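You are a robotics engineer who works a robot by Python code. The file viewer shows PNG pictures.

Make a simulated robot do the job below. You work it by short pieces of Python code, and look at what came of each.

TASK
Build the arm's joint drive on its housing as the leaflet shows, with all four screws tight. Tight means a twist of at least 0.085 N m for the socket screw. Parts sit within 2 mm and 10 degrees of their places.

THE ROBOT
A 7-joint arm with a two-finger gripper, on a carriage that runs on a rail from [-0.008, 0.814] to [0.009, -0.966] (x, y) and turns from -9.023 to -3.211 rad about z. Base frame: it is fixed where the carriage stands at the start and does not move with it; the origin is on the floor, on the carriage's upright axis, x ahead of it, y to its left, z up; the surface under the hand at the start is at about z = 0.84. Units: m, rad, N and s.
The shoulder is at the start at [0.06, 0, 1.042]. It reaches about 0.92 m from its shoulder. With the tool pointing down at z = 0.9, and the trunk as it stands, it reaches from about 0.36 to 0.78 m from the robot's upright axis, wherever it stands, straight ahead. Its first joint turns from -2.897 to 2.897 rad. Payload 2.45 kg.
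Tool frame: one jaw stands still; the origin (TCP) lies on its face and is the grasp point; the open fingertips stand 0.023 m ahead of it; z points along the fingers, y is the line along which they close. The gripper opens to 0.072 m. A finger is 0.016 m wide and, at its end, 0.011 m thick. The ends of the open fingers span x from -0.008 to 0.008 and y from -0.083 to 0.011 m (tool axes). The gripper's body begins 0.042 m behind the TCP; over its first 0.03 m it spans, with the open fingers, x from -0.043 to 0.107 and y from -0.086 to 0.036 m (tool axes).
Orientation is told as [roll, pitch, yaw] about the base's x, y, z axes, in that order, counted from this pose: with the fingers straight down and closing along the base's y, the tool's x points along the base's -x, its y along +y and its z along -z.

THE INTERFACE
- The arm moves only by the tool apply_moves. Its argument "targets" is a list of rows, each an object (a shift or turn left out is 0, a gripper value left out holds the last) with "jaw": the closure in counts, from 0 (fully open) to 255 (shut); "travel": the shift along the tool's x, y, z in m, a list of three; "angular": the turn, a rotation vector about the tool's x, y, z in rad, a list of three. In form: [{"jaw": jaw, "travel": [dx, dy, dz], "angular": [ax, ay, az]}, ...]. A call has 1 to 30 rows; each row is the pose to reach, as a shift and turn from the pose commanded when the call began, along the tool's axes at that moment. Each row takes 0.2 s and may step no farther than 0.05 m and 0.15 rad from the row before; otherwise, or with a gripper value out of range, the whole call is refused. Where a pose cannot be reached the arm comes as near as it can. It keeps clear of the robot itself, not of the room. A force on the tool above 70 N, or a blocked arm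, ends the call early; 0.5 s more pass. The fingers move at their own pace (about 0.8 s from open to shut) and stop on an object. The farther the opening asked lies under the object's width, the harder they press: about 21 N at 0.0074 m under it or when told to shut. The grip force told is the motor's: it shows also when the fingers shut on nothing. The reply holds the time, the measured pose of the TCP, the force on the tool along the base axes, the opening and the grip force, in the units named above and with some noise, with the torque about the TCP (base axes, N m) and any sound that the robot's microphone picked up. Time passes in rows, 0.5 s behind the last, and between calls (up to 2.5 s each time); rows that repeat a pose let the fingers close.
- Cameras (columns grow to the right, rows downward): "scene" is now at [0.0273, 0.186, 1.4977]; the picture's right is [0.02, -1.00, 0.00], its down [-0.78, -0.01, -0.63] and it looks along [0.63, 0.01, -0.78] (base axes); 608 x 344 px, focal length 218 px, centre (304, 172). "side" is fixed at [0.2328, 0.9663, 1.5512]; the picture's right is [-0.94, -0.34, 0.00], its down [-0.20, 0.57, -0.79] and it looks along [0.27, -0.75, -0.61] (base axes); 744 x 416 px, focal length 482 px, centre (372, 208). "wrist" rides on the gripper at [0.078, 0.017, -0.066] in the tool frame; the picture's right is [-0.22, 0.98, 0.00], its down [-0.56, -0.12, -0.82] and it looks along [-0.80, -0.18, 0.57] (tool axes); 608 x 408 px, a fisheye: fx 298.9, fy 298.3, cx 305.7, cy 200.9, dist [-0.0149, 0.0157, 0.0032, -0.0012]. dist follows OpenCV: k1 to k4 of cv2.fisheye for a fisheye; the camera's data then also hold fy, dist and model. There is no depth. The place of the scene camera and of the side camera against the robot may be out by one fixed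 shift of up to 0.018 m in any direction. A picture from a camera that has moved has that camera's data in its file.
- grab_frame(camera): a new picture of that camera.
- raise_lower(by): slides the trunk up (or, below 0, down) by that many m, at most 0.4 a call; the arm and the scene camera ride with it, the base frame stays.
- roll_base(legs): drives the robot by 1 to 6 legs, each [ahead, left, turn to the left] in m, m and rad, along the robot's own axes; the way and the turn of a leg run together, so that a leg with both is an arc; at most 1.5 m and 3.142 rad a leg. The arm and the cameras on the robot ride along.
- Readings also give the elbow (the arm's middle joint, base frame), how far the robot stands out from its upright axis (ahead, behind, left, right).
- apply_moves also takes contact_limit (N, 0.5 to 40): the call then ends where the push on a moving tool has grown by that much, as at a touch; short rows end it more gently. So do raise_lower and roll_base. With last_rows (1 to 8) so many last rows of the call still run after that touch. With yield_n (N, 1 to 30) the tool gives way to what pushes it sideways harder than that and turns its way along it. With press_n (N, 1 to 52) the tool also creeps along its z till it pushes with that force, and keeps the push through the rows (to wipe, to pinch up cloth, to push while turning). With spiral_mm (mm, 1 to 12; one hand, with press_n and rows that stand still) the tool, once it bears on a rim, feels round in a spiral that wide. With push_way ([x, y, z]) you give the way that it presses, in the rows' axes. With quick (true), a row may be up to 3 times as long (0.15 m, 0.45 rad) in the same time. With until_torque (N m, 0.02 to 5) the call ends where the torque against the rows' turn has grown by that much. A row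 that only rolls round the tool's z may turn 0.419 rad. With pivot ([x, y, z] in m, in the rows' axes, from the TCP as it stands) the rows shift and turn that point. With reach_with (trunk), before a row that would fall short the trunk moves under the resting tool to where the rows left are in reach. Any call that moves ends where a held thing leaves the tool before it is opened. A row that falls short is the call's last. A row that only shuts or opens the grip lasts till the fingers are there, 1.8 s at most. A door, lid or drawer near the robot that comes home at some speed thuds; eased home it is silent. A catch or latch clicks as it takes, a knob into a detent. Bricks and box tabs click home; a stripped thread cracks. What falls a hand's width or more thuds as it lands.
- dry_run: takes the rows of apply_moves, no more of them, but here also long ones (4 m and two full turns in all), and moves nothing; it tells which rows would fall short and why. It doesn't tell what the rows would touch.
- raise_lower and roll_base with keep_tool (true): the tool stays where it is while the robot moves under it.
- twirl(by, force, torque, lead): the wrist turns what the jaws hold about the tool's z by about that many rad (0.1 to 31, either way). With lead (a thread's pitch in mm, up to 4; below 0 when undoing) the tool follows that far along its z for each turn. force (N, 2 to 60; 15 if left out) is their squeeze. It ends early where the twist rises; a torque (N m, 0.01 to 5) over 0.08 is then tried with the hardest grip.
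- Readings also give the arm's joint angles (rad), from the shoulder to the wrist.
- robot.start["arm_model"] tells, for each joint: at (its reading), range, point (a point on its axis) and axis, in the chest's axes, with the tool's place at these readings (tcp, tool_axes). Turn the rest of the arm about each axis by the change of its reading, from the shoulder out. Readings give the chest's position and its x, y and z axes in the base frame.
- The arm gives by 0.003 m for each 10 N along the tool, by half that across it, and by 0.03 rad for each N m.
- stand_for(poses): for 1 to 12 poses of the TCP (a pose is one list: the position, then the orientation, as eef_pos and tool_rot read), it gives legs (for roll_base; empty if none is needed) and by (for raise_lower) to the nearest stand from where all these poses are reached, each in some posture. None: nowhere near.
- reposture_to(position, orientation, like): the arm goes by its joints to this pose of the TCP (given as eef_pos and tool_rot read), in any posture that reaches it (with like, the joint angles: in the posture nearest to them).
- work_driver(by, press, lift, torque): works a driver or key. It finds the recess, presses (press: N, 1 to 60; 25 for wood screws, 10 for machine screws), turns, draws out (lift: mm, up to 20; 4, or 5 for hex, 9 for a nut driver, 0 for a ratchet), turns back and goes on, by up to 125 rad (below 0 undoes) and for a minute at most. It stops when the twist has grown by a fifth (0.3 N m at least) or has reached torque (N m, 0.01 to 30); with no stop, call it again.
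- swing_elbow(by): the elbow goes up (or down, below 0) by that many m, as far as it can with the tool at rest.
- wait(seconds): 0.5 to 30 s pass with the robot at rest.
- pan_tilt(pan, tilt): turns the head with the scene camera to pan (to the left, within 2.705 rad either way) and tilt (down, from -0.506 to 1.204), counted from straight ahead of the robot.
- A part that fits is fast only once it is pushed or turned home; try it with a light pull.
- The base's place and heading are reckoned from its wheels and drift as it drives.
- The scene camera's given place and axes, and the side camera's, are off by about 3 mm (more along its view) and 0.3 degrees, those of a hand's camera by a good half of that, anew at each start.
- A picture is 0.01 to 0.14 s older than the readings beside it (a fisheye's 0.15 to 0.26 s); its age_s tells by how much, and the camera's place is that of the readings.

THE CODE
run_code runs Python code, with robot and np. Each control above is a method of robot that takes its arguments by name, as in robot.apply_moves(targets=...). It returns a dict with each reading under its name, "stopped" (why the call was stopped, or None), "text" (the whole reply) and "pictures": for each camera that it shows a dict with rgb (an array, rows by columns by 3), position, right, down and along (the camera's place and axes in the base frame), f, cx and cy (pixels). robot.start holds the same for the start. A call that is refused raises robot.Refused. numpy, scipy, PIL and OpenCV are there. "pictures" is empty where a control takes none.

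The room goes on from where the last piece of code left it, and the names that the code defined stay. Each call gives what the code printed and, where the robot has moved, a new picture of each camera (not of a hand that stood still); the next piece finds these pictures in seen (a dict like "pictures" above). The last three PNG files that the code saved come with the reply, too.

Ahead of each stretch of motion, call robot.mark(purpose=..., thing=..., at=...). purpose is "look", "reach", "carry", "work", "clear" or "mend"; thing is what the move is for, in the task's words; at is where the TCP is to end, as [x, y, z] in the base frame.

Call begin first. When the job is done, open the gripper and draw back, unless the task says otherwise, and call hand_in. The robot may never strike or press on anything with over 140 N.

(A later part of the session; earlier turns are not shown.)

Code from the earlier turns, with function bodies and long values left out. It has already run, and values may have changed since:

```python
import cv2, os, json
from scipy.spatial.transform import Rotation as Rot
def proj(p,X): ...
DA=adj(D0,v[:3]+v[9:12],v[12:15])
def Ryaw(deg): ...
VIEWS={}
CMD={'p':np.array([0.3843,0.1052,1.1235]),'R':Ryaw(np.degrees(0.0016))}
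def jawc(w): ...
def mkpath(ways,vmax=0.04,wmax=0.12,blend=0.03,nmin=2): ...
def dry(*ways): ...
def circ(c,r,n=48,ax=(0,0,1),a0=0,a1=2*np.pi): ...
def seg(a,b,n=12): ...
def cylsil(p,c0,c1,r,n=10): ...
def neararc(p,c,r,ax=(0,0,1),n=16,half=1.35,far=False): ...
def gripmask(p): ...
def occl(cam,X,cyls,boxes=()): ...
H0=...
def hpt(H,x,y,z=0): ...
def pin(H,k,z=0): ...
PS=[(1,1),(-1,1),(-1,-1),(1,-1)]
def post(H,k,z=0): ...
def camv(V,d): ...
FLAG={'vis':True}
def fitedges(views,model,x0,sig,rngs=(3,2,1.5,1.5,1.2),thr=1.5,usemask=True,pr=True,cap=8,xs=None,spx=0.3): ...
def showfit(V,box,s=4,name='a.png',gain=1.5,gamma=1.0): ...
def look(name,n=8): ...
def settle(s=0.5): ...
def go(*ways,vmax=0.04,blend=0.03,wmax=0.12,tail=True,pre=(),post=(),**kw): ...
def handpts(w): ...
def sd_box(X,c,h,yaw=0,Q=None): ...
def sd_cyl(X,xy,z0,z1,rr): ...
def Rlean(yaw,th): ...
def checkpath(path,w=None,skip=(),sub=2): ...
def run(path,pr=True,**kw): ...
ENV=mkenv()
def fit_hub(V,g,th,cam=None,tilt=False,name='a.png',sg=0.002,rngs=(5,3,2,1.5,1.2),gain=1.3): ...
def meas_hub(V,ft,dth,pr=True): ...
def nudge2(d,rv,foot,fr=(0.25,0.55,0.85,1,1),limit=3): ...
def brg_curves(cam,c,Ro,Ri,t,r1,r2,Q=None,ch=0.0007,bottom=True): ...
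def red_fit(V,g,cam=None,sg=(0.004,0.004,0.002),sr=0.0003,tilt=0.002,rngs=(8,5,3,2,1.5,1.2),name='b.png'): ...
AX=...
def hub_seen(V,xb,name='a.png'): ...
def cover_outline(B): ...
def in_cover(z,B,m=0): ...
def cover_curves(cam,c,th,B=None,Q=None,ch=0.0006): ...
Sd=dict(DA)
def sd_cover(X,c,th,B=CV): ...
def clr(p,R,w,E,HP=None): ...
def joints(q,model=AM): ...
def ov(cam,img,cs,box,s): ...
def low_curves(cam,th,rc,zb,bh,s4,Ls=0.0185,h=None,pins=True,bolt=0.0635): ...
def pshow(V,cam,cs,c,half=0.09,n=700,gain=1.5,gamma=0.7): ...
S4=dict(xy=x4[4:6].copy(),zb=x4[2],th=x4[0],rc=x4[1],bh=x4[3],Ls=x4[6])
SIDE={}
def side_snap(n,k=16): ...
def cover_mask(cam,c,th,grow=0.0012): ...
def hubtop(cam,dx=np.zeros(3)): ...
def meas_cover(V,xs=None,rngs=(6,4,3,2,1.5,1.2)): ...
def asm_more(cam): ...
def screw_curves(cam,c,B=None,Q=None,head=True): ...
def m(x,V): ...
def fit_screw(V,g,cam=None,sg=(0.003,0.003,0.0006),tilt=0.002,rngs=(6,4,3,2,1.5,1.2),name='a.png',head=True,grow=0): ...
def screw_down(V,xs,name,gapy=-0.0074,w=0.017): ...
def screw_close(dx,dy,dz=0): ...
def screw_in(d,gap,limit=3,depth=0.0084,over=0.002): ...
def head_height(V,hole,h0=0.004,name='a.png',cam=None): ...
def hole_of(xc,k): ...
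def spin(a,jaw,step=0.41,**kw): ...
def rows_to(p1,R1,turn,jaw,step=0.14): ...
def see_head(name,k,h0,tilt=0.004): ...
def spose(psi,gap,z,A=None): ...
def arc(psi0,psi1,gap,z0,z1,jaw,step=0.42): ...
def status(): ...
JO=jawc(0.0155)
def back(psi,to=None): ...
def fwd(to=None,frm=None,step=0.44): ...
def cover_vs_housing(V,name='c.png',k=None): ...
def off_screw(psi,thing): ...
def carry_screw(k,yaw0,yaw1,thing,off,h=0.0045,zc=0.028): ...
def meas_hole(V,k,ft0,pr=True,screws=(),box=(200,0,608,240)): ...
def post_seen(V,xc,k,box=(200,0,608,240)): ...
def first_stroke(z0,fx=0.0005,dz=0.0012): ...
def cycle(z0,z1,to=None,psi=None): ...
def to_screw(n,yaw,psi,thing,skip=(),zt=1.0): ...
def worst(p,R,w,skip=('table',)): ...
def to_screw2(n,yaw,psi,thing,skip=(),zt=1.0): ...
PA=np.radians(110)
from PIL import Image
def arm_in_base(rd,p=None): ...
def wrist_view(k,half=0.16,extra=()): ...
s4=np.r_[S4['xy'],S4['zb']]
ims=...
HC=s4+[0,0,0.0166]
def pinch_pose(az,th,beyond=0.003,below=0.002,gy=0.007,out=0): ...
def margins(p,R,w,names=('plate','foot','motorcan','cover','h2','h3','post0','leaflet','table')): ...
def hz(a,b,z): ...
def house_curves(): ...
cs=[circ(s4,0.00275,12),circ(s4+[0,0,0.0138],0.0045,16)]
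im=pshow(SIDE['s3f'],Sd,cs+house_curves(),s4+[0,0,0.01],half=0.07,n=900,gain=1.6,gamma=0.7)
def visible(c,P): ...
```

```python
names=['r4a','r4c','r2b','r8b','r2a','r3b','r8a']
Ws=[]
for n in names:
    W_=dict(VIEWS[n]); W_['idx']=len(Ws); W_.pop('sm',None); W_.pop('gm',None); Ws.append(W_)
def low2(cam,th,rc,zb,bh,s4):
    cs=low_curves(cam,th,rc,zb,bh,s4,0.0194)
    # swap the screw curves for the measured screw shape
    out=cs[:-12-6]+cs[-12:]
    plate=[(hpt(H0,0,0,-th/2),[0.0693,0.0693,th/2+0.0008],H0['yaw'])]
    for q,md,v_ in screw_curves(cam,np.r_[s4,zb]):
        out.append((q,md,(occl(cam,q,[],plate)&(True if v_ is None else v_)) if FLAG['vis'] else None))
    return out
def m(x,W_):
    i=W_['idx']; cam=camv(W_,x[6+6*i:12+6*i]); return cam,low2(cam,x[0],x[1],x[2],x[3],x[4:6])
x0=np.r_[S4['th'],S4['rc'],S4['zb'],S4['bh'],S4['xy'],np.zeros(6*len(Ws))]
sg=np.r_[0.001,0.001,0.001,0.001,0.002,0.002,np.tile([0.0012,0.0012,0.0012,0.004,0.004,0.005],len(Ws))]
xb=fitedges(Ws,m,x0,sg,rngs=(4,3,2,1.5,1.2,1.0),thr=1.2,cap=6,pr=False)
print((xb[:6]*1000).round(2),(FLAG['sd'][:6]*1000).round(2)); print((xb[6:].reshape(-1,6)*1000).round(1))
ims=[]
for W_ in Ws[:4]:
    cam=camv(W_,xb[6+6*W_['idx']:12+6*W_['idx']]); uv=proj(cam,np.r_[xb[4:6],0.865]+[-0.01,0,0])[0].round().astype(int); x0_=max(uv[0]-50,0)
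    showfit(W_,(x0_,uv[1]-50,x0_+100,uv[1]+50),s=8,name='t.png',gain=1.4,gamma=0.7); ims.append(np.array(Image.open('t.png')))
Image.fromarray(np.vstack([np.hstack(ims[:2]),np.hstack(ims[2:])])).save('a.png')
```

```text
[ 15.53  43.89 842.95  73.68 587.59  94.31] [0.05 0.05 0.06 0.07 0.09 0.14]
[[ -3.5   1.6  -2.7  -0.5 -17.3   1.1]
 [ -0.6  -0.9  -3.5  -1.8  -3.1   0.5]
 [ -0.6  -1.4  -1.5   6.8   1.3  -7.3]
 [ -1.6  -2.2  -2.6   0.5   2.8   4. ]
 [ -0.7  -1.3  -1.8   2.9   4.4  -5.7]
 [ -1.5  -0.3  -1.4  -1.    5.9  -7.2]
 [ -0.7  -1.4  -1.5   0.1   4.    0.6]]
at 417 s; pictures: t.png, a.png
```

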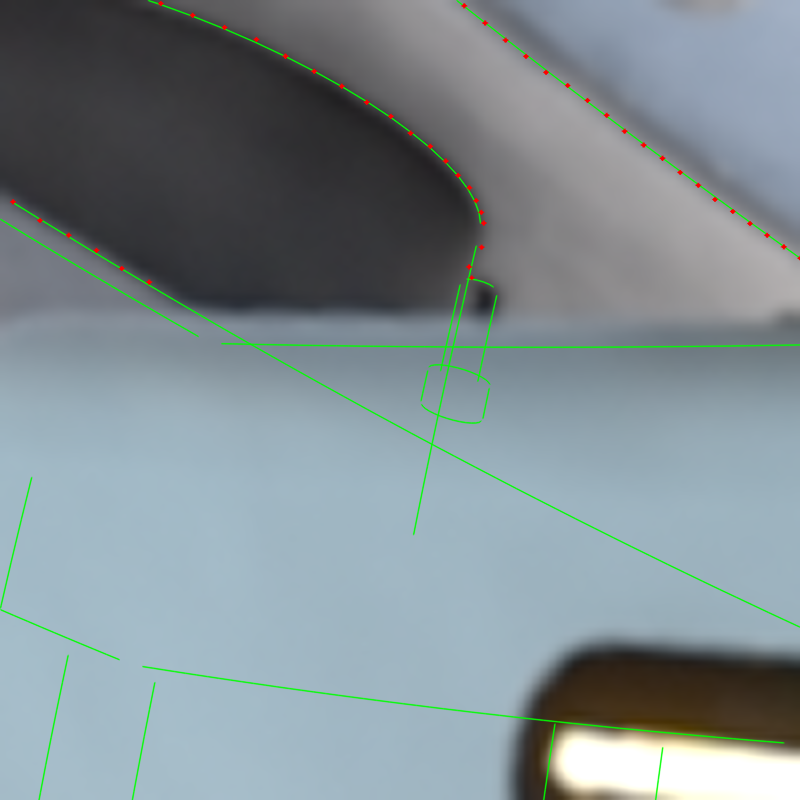

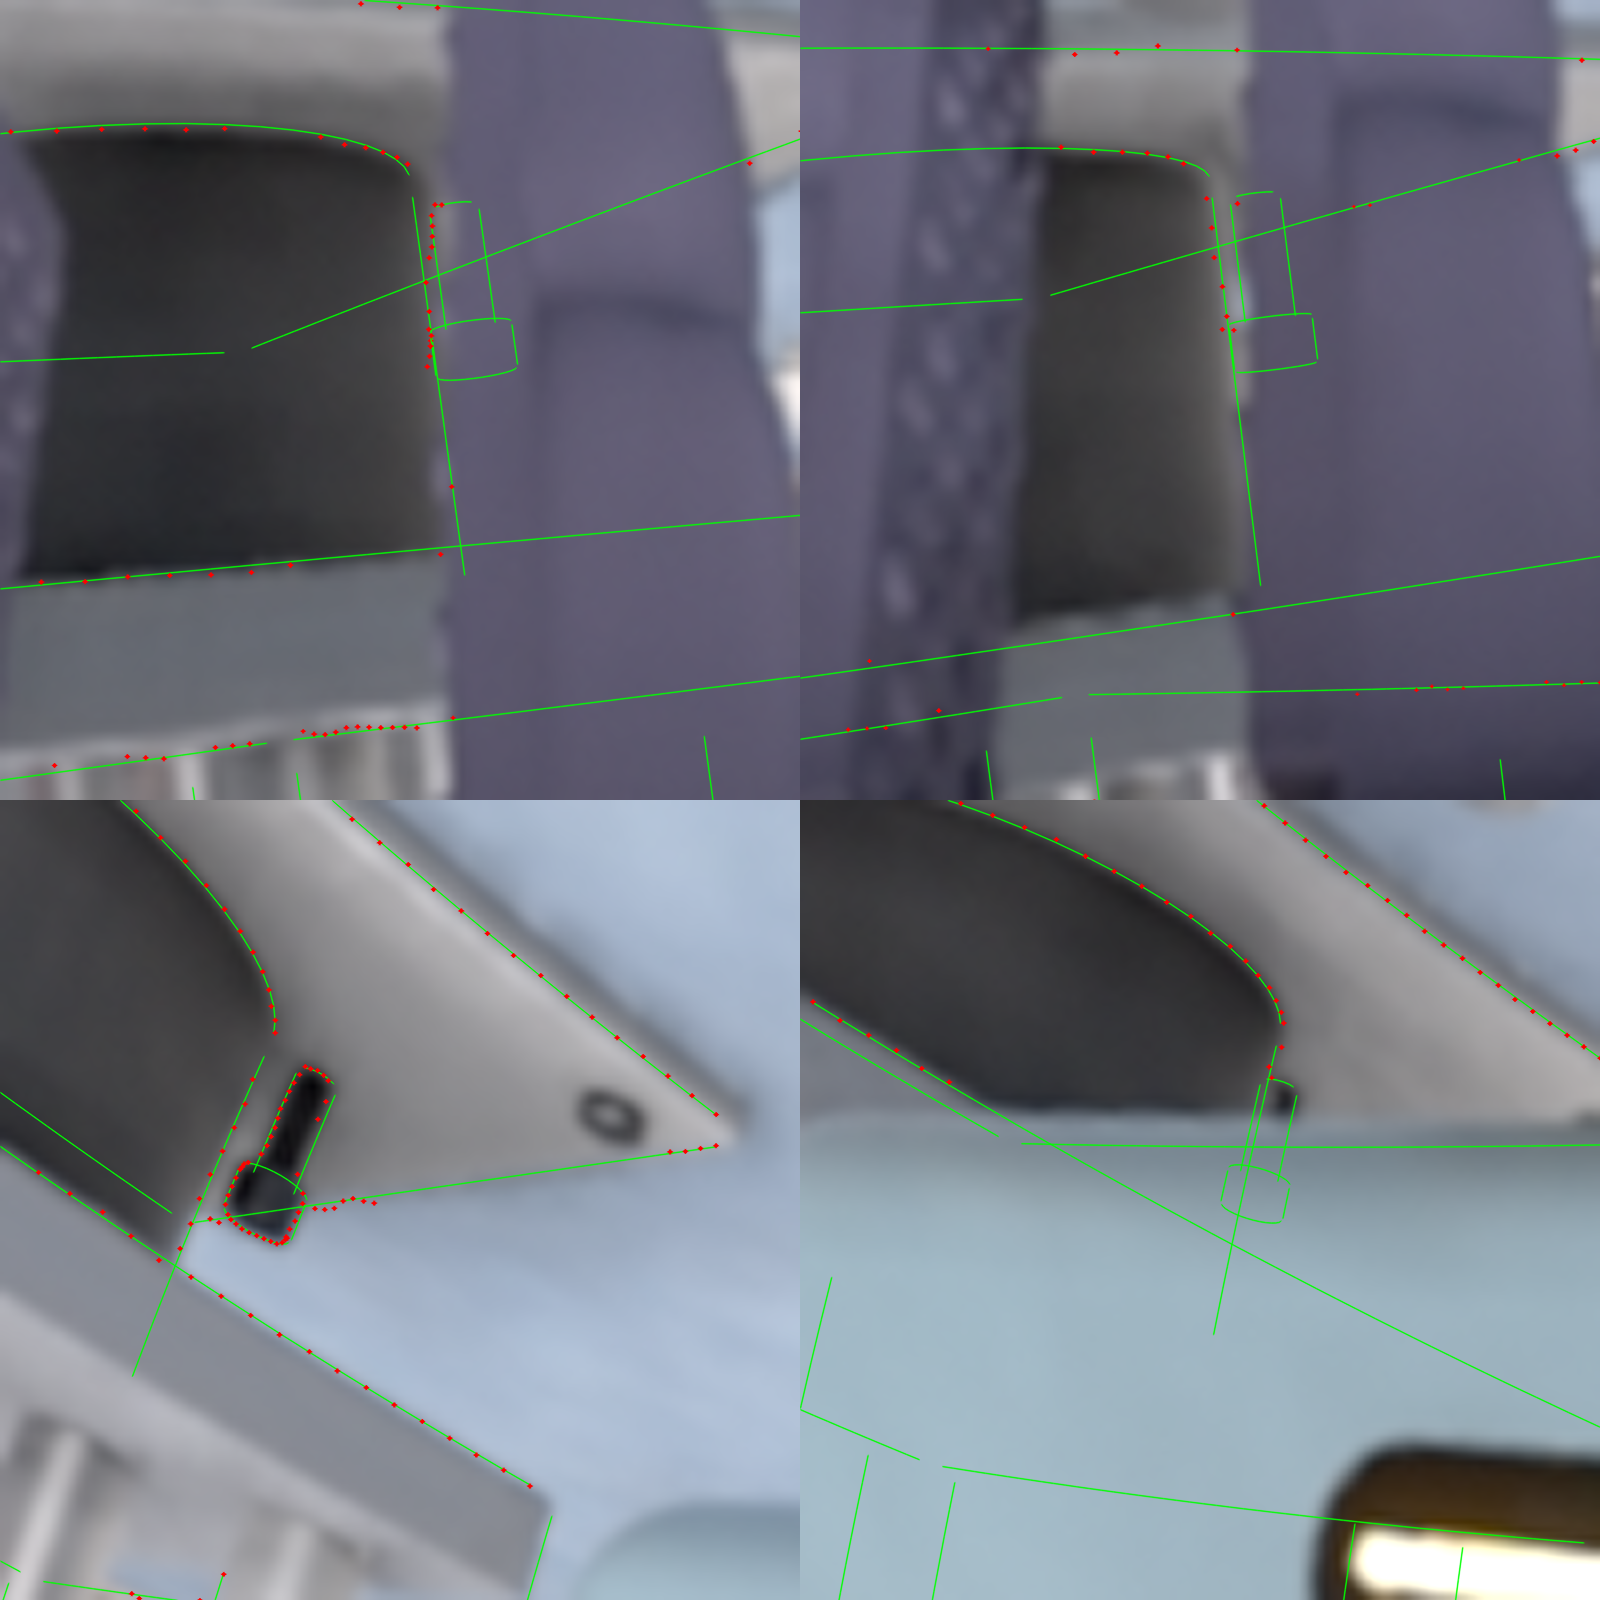

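```python
pl=np.array([0.70,0.10,0.91]); Rl=Ryaw(-82)
for az,th in ((6,50),(6,52),(10,50)):
    p,R=pinch_pose(az,th); p2,R2=pinch_pose(az,35,out=0.02)
    dry((pl+[-0.03,-0.02,0.08],Rl),(pl,Rl),(p2+[0,0,0.005],R2),(p-R[:,2]*0.01,R),(p,R))
print(worst(pl,Rl,0.016))
```

```text
every row is in reach
every row is in reach
every row is in reach
[(18.6, 'body', 'cover'), (23.7, 'body', 'h2'), (26.2, 'body', 'post0')]
at 417 s; pictures: scene, wrist, side
```

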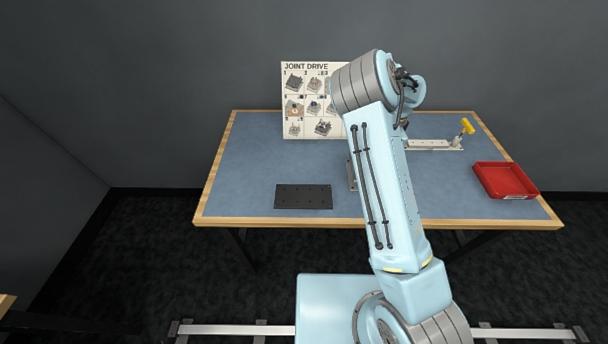

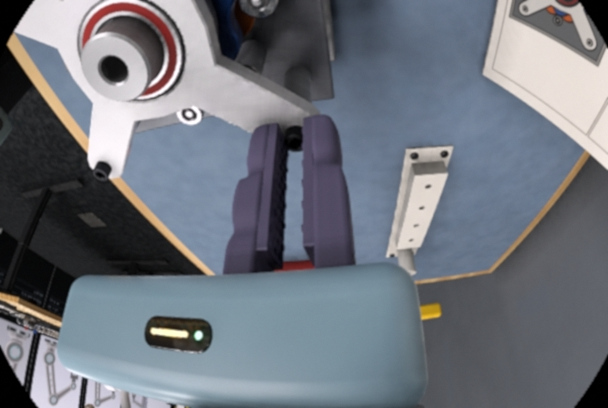

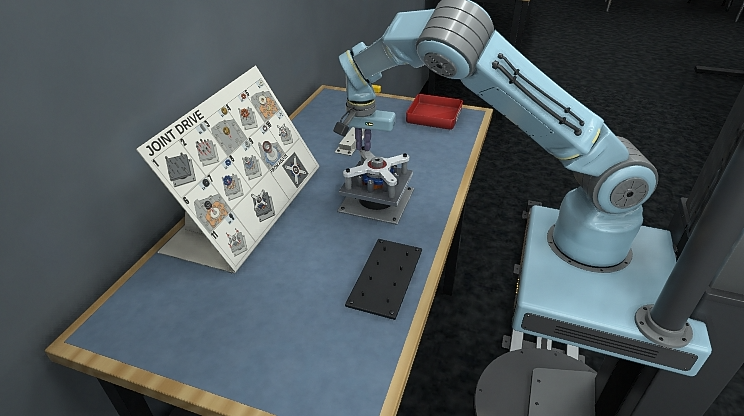

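```python
pre=off_screw(PA-3.4,'third screw'); run(pre)
p0=CMD['p'].copy()
ways=[(p0+[0.003,0,0.018],None,JO),(np.array([0.655,0.06,0.978]),Rl,jawc(0.017)),(np.array([0.695,0.092,0.94]),Rl),(pl,Rl)]
path=mkpath(ways,vmax=0.035,blend=0.012); c=checkpath(path,skip=('table','cover','h3')); c2=checkpath(path[2:],skip=('table',)); print(len(path)); assert c>5
robot.mark(purpose='look',thing='fourth screw',at=list(pl))
r=go(*ways,vmax=0.035,blend=0.012); settle(1.0); status()
V=look('s4a',24); side_snap('s4a')
```

```text
t 419.0 pos [0.5992, 0.0287, 0.972] rot [-0.002, 0.001, -1.483] F [-1.5, 0.1, 0.7] T [0.0, -0.01, 0.02] w 0.0156 0.0 STOP: 
path clearance (19.2, 'mov', 'post3', 0, array([0.6  , 0.029, 0.979]))
path clearance (0.9, 'mov', 'h3', 0, array([0.622, 0.042, 0.977]))
7
t 421.3 pos [0.7, 0.0987, 0.9092] rot [-0.005, -0.001, -1.434] F [0.5, -0.5, 0.0] T [0.03, 0.01, 0.05] w 0.0165 0.1 STOP: 
t 422.3 pos [0.7, 0.0987, 0.9093] rot [-0.005, -0.001, -1.434] F [-1.2, 0.0, 0.9] T [-0.03, -0.02, -0.01] w 0.0165 0.1 STOP: 
   | mean force: [0.29, 0.06, 0.12]
q [-0.361, 1.107, -0.829, 1.22, 0.424, 1.354, 0.553] elbow [0.4188, 0.218, 1.2007] eef-cmd [ 0.     -0.0013 -0.0007]
s4a cmd [0.7  0.1  0.91] fused [0.6999 0.0992 0.9101] [-0.0047 -0.0014 -1.4355]
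at 422 s; pictures: scene, wrist, side
```

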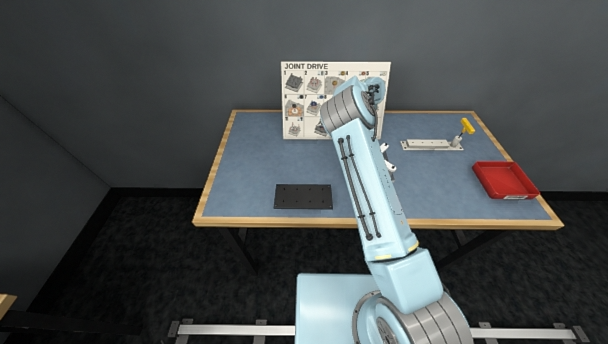

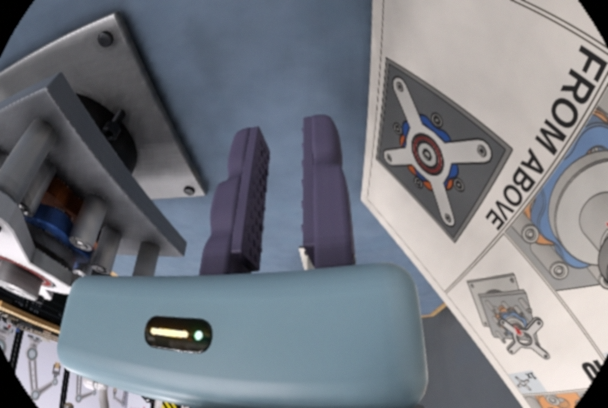

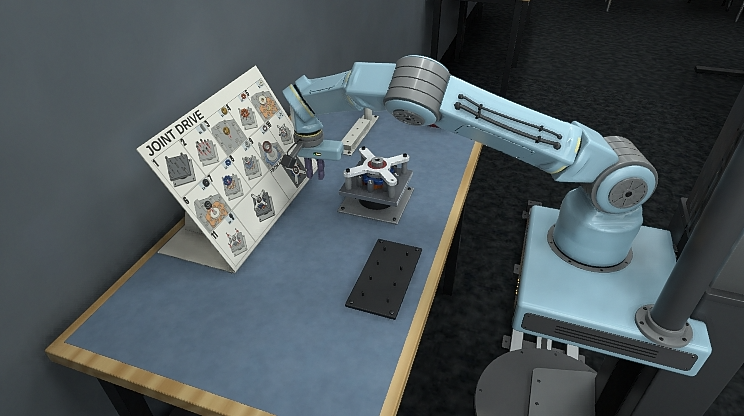

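```python
V=VIEWS['s4a']
im=cv2.resize(V['f32'].astype(np.float32)[0:290,0:230],None,fx=4,fy=4,interpolation=cv2.INTER_CUBIC); im=np.clip(255*(np.clip(im*1.5,0,255)/255)**0.65,0,255).astype(np.uint8); Image.fromarray(im).save('b.png')
def low3(cam,th,rc,zb,bh,s4,top=True):
    h=0.0693; zp=0.9005; cs=[]; plate=[(hpt(H0,0,0,-th/2),[h,h,th/2+0.0008],H0['yaw'])]
    vis=lambda q,cy=(): (occl(cam,q,list(cy),plate) if FLAG['vis'] else None)
    o=cam['position']; loc=Rot.from_euler('z',-H0['yaw']).apply(o-hpt(H0,0,0))
    ps=[(*post(H0,k)[:2],zp,zp+0.037,0.008) for k in range(4)]+[(*pin(H0,j)[:2],zp,zp+0.027,0.008) for j in range(8)]
    can=[(H0['cx'],H0['cy'],zb,zp-th,rc+0.0006),(*s4,zb,zb+0.02,0.005)]
    for k in range(4):
        a,b=np.array(PS[k],float),np.array(PS[(k+1)%4],float); n=(a+b)/2
        if loc[:2]@n>h+0.01:
            cs.append((seg(hz(*(a*(h-0.0002)),zp-th+0.0002),hz(*(b*(h-0.0002)),zp-th+0.0002),40)[1:-1],'abs',None))
            if top: cs.append((seg(hz(*(a*(h-0.0003)),zp-0.0003),hz(*(b*(h-0.0003)),zp-0.0003),40)[1:-1],'abs',None))
            q=seg(hz(*(a*bh),0.8408),hz(*(b*bh),0.8408),40)[1:-1]; cs.append((q,'abs',vis(q)))
        else:
            q=seg(hz(*(a*(bh-0.0003)),zb-0.0003),hz(*(b*(bh-0.0003)),zb-0.0003),50)[1:-1]; cs.append((q,'abs',vis(q,can)))
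            q=seg(hz(*(a*(h-0.0003)),zp-0.0003),hz(*(b*(h-0.0003)),zp-0.0003),50)[1:-1]; cs.append((q,'abs',occl(cam,q,ps+[(*AX[:2],zp,0.957,0.034)]) if FLAG['vis'] else None))
    cn=[hz(*(np.array(s)*(h-0.0003)),zp) for s in PS]; an=[np.angle(((c-o)[0]+1j*(c-o)[1])/((hpt(H0,0,0)-o)[0]+1j*(hpt(H0,0,0)-o)[1])) for c in cn]
    for k in (np.argmin(an),np.argmax(an)): cs.append((seg(cn[k]-[0,0,0.002],cn[k]-[0,0,th-0.002],8),'abs',None))
    for q in cylsil(cam,[H0['cx'],H0['cy'],zb+0.002],[H0['cx'],H0['cy'],zp-th],rc,14)+[neararc(cam,[H0['cx'],H0['cy'],zb],rc,n=40)]: cs.append((q,'abs',vis(q,can[1:])))
    for q,md,v_ in screw_curves(cam,np.r_[s4,zb]): cs.append((q,md,(occl(cam,q,[],plate)&(True if v_ is None else v_)) if FLAG['vis'] else None))
    for k in range(4):
        for q in cylsil(cam,post(H0,k,0.003),post(H0,k,0.028),0.007,8): cs.append((q,'abs',occl(cam,q,[w for j,w in enumerate(ps) if j!=k]) if FLAG['vis'] else None))
    return cs
W_=dict(V); W_['gm']=gripmask(dict(rgb=V['rgb']))|cover_mask(V,hpt(H0,0,0,0.0361),H0['yaw']+np.pi/4)
def m(x,W_):
    cam=camv(W_,x[6:12]); return cam,low3(cam,x[0],x[1],x[2],x[3],x[4:6])
x0=np.r_[0.014,S4['rc'],S4['zb'],S4['bh'],S4['xy'],np.zeros(6)]
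x=fitedges([W_],m,x0,np.r_[0.001,0.001,0.001,0.001,0.002,0.002,0.0012,0.0012,0.0012,0.004,0.004,0.005],rngs=(4,3,2,1.5,1.2,1.0),thr=1.2,cap=6)
showfit(W_,(0,0,230,290),s=4,name='a.png',gain=1.5,gamma=0.65)
showfit(W_,(85,90,145,150),s=14,name='c.png',gain=2.0,gamma=0.6)
```

```text
fit [ 11.3   44.46 847.64  72.69 586.73  95.14  -1.35  -1.93  -0.19   2.25   6.54  -0.26] 
 sd [0.06 0.13 0.14 0.1  0.18 0.11 0.22 0.13 0.22 0.81 1.54 0.91] n 191 med px 0.12
at 422 s; pictures: b.png, a.png, c.png
```

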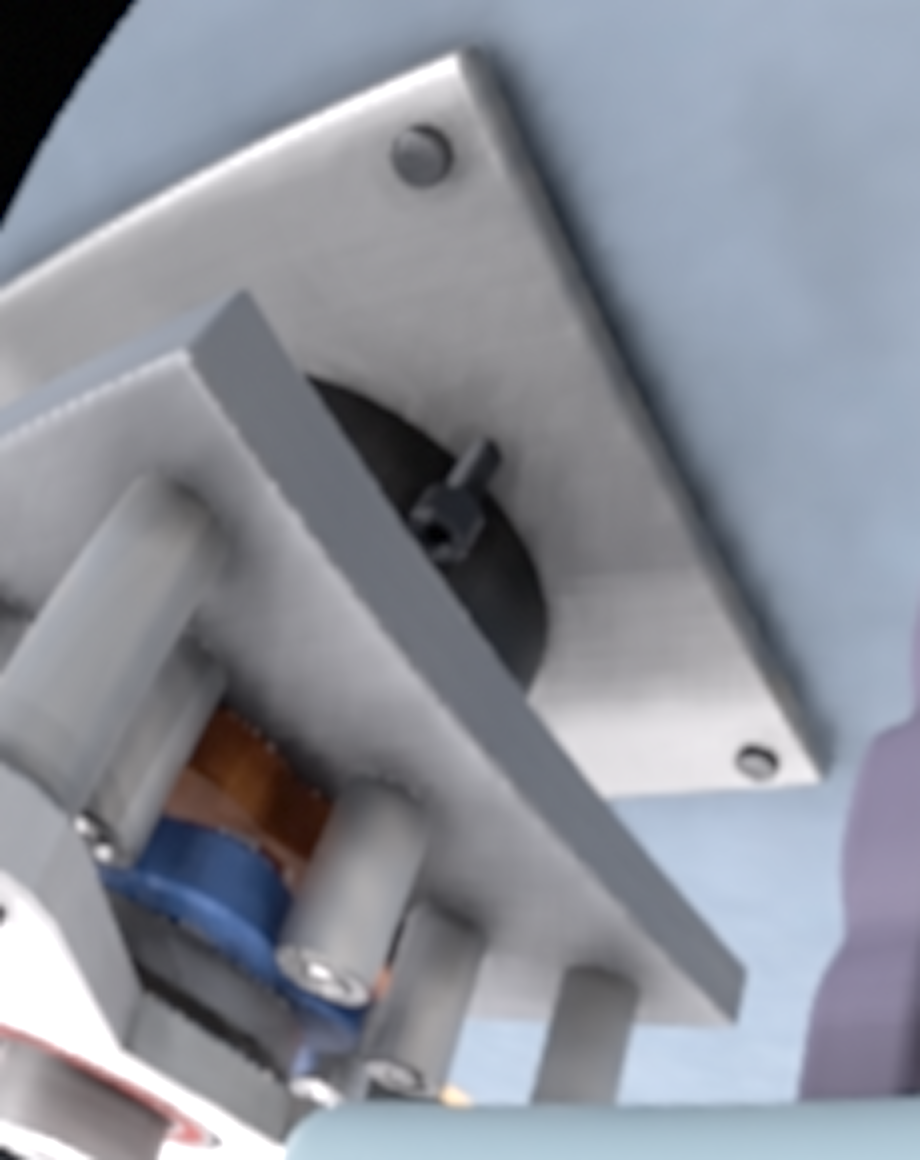

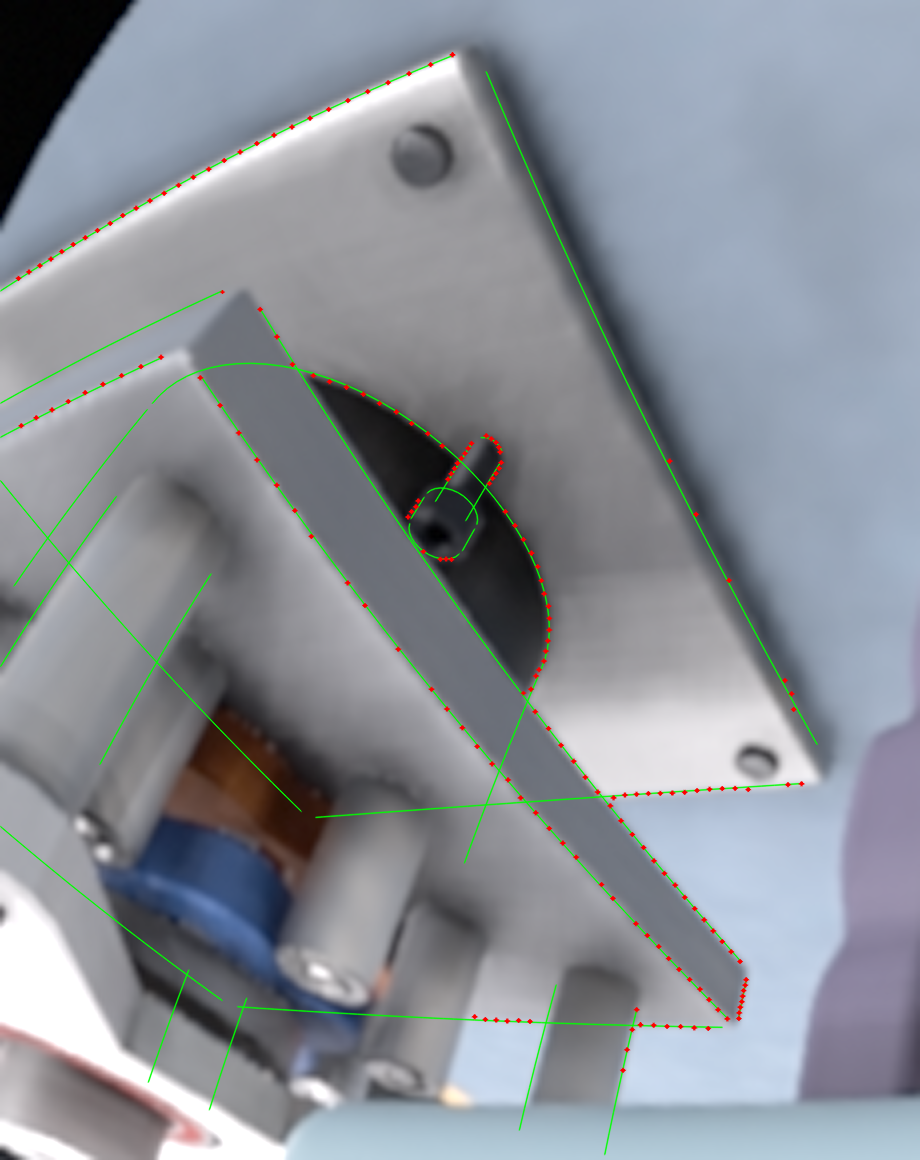

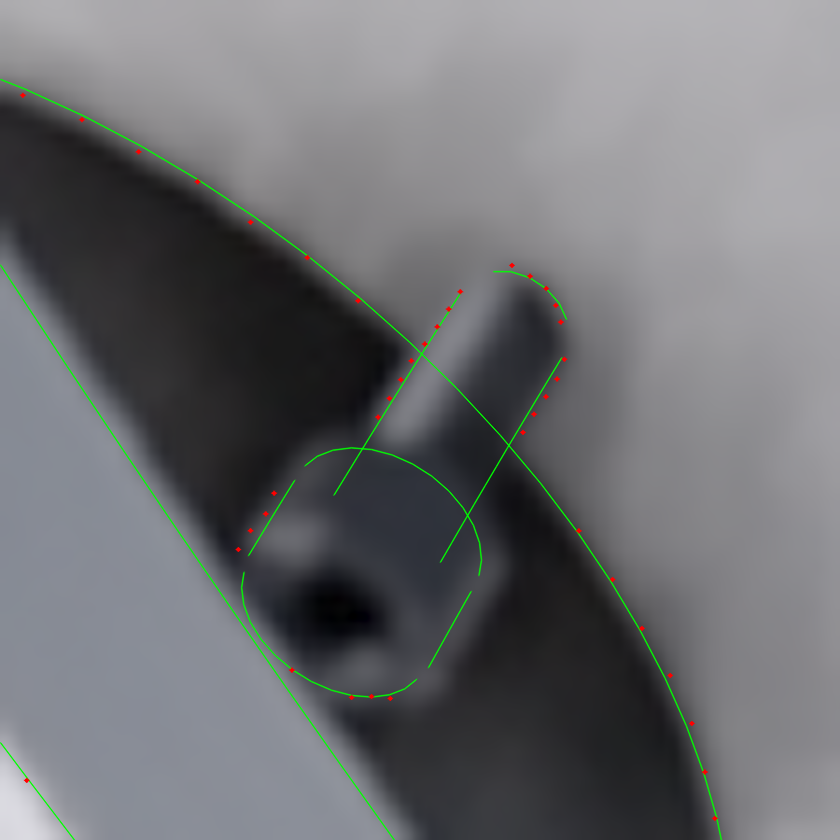

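```python
names=['s4a','r2b','r2a','r3b','r8a']
Ws=[]
for n in names:
    W_=dict(VIEWS[n]); W_['idx']=len(Ws); W_.pop('sm',None); W_['gm']=gripmask(dict(rgb=W_['rgb'])); Ws.append(W_)
def m(x,W_):
    i=W_['idx']; cam=camv(W_,x[6+6*i:12+6*i]); cs=low3(cam,x[0],x[1],x[2],x[3],x[4:6])
    if i==0:
        cs=cs[:-8]
        cv=[(*AX[:2],0.936,0.957,0.033)]
        for k in (0,3):
            for q in cylsil(cam,post(H0,k,0.003),post(H0,k,0.024),0.007,10): cs.append((q,'abs',None))
    return cam,cs
x0=np.r_[0.0115,0.0444,0.8473,0.0727,0.5868,0.0951,np.zeros(6*len(Ws))]
sg=np.r_[0.001,0.001,0.0015,0.001,0.002,0.002,np.tile([0.0012,0.0012,0.0012,0.004,0.004,0.005],len(Ws))]
xs0=x0.copy(); xs0[6:12]=x[6:12]
xb=fitedges(Ws,m,x0,sg,rngs=(3,2,1.5,1.2,1.0),thr=0.8,cap=5,pr=False,xs=xs0)
print((xb[:6]*1000).round(2),(FLAG['sd'][:6]*1000).round(2)); print((xb[6:].reshape(-1,6)*1000).round(1))
ims=[]
for W_ in Ws[:4]:
    cam=camv(W_,xb[6+6*W_['idx']:12+6*W_['idx']]); uv=proj(cam,np.r_[xb[4:6],0.865]+[-0.005,0,0])[0].round().astype(int); x0_=max(uv[0]-50,0)
    showfit(W_,(x0_,uv[1]-50,x0_+100,uv[1]+50),s=8,name='t.png',gain=1.5,gamma=0.65); ims.append(np.array(Image.open('t.png')))
showfit(Ws[1],(0,130,180,330),s=5,name='t.png',gain=1.4,gamma=0.7)
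Image.fromarray(np.vstack([np.hstack(ims[:2]),np.hstack(ims[2:])])).save('a.png')
```

```text
[ 11.36  44.25 847.2   73.18 586.79  95.37] [0.04 0.06 0.06 0.06 0.07 0.07]
[[-1.2 -1.  -0.   0.6  5.4  1.1]
 [-1.8 -1.1  3.3  8.2  3.  -3.9]
 [-0.3 -2.5  2.2  3.9  6.8 -5. ]
 [ 2.5 -3.1 -2.8  5.8 -2.3  0. ]
 [-0.5 -2.   2.8  3.7  2.6  0. ]]
at 422 s; pictures: t.png, a.png
```

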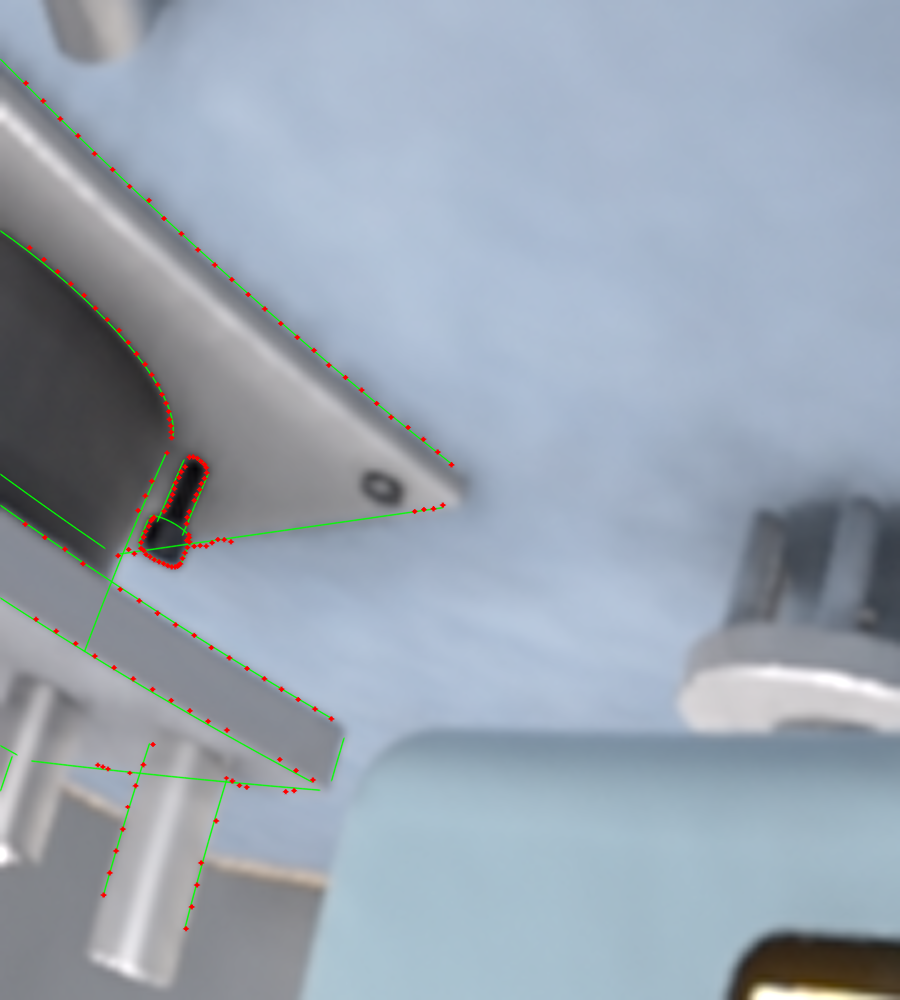

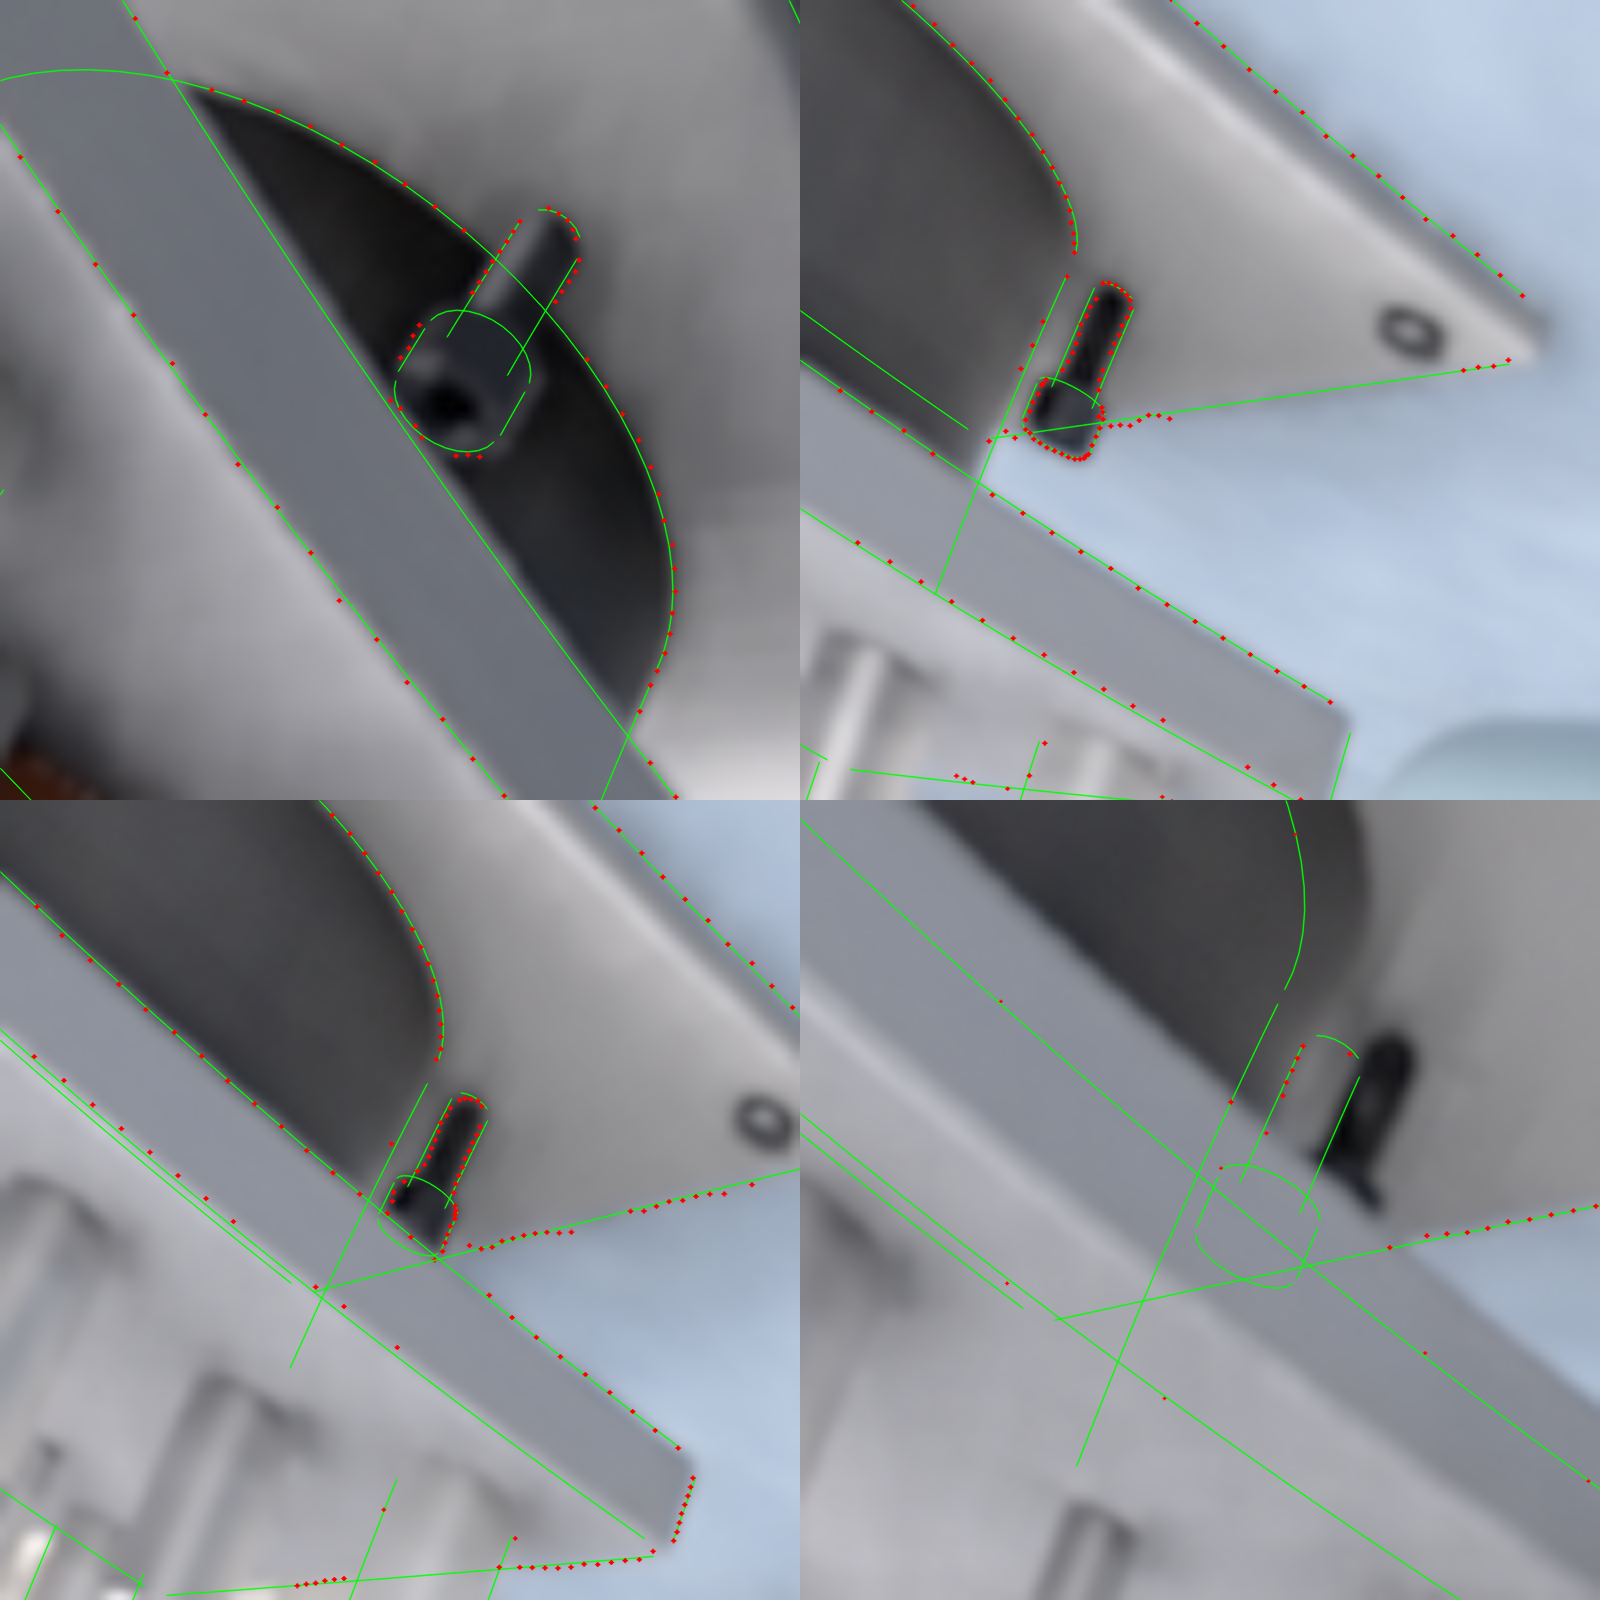

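```python
S4.update(xy=np.array([0.5868,0.0953]),zb=0.8473,th=0.0114,rc=0.0443,bh=0.073); s4=np.r_[S4['xy'],S4['zb']]; HC=s4+[0,0,0.0166]
ENV['plate']=lambda X: sd_box(X,hpt(H0,0,0,-0.0057),np.array([0.0693,0.0693,0.0057]),H0['yaw'])
ENV['foot']=lambda X: sd_box(X,np.r_[hpt(H0,0,0)[:2],0.8437],np.array([0.073,0.073,0.0036]),H0['yaw'])
ENV['motorcan']=lambda X: sd_cyl(X,hpt(H0,0,0),0.843,0.891,0.0443)
cam4=camv(Ws[0],xb[6:12]); cam4['f32']=Ws[0]['f32']; cam4['rgb']=Ws[0]['rgb']
def leaf_curves(x):
    # x: bottom-front-edge x, yaw, lean, y0, y1, length, z0
    Q=Rot.from_euler('z',x[1]).as_matrix()@Rot.from_euler('y',x[2]).as_matrix(); o=np.array([x[0],0.2,x[6]])
    P_=lambda y,l: o+Q@np.array([0,y-0.2,l])
    return [seg(P_(x[3],0),P_(x[4],0),60),seg(P_(x[3],0),P_(x[3],x[5]),40),seg(P_(x[4],0),P_(x[4],x[5]),40),seg(P_(x[3],x[5]),P_(x[4],x[5]),60)]
xl0=np.array([0.728,0,0.522,-0.009,0.411,0.302,0.8435])
Wa=dict(cam4); Wa['gm']=gripmask(dict(rgb=Wa['rgb'])); Wa.pop('sm',None)
Wsd=dict(Sd); Wsd['f32']=SIDE['s3f']['f32']; Wsd['rgb']=SIDE['s3f']['rgb']; Wsd.pop('sm',None)
for W_,nm,box,s_ in ((Wa,'a.png',(300,0,608,408),3),(Wsd,'b.png',(120,50,340,290),5)):
    FLAG['info']=[(W_,0,proj(W_,q),np.zeros((len(q),2)),np.zeros(len(q)),np.zeros(len(q))) for q in leaf_curves(xl0)]
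    showfit(W_,box,s=s_,name=nm,gain=1.0)
```

```text
at 422 s; pictures: a.png, b.png
```

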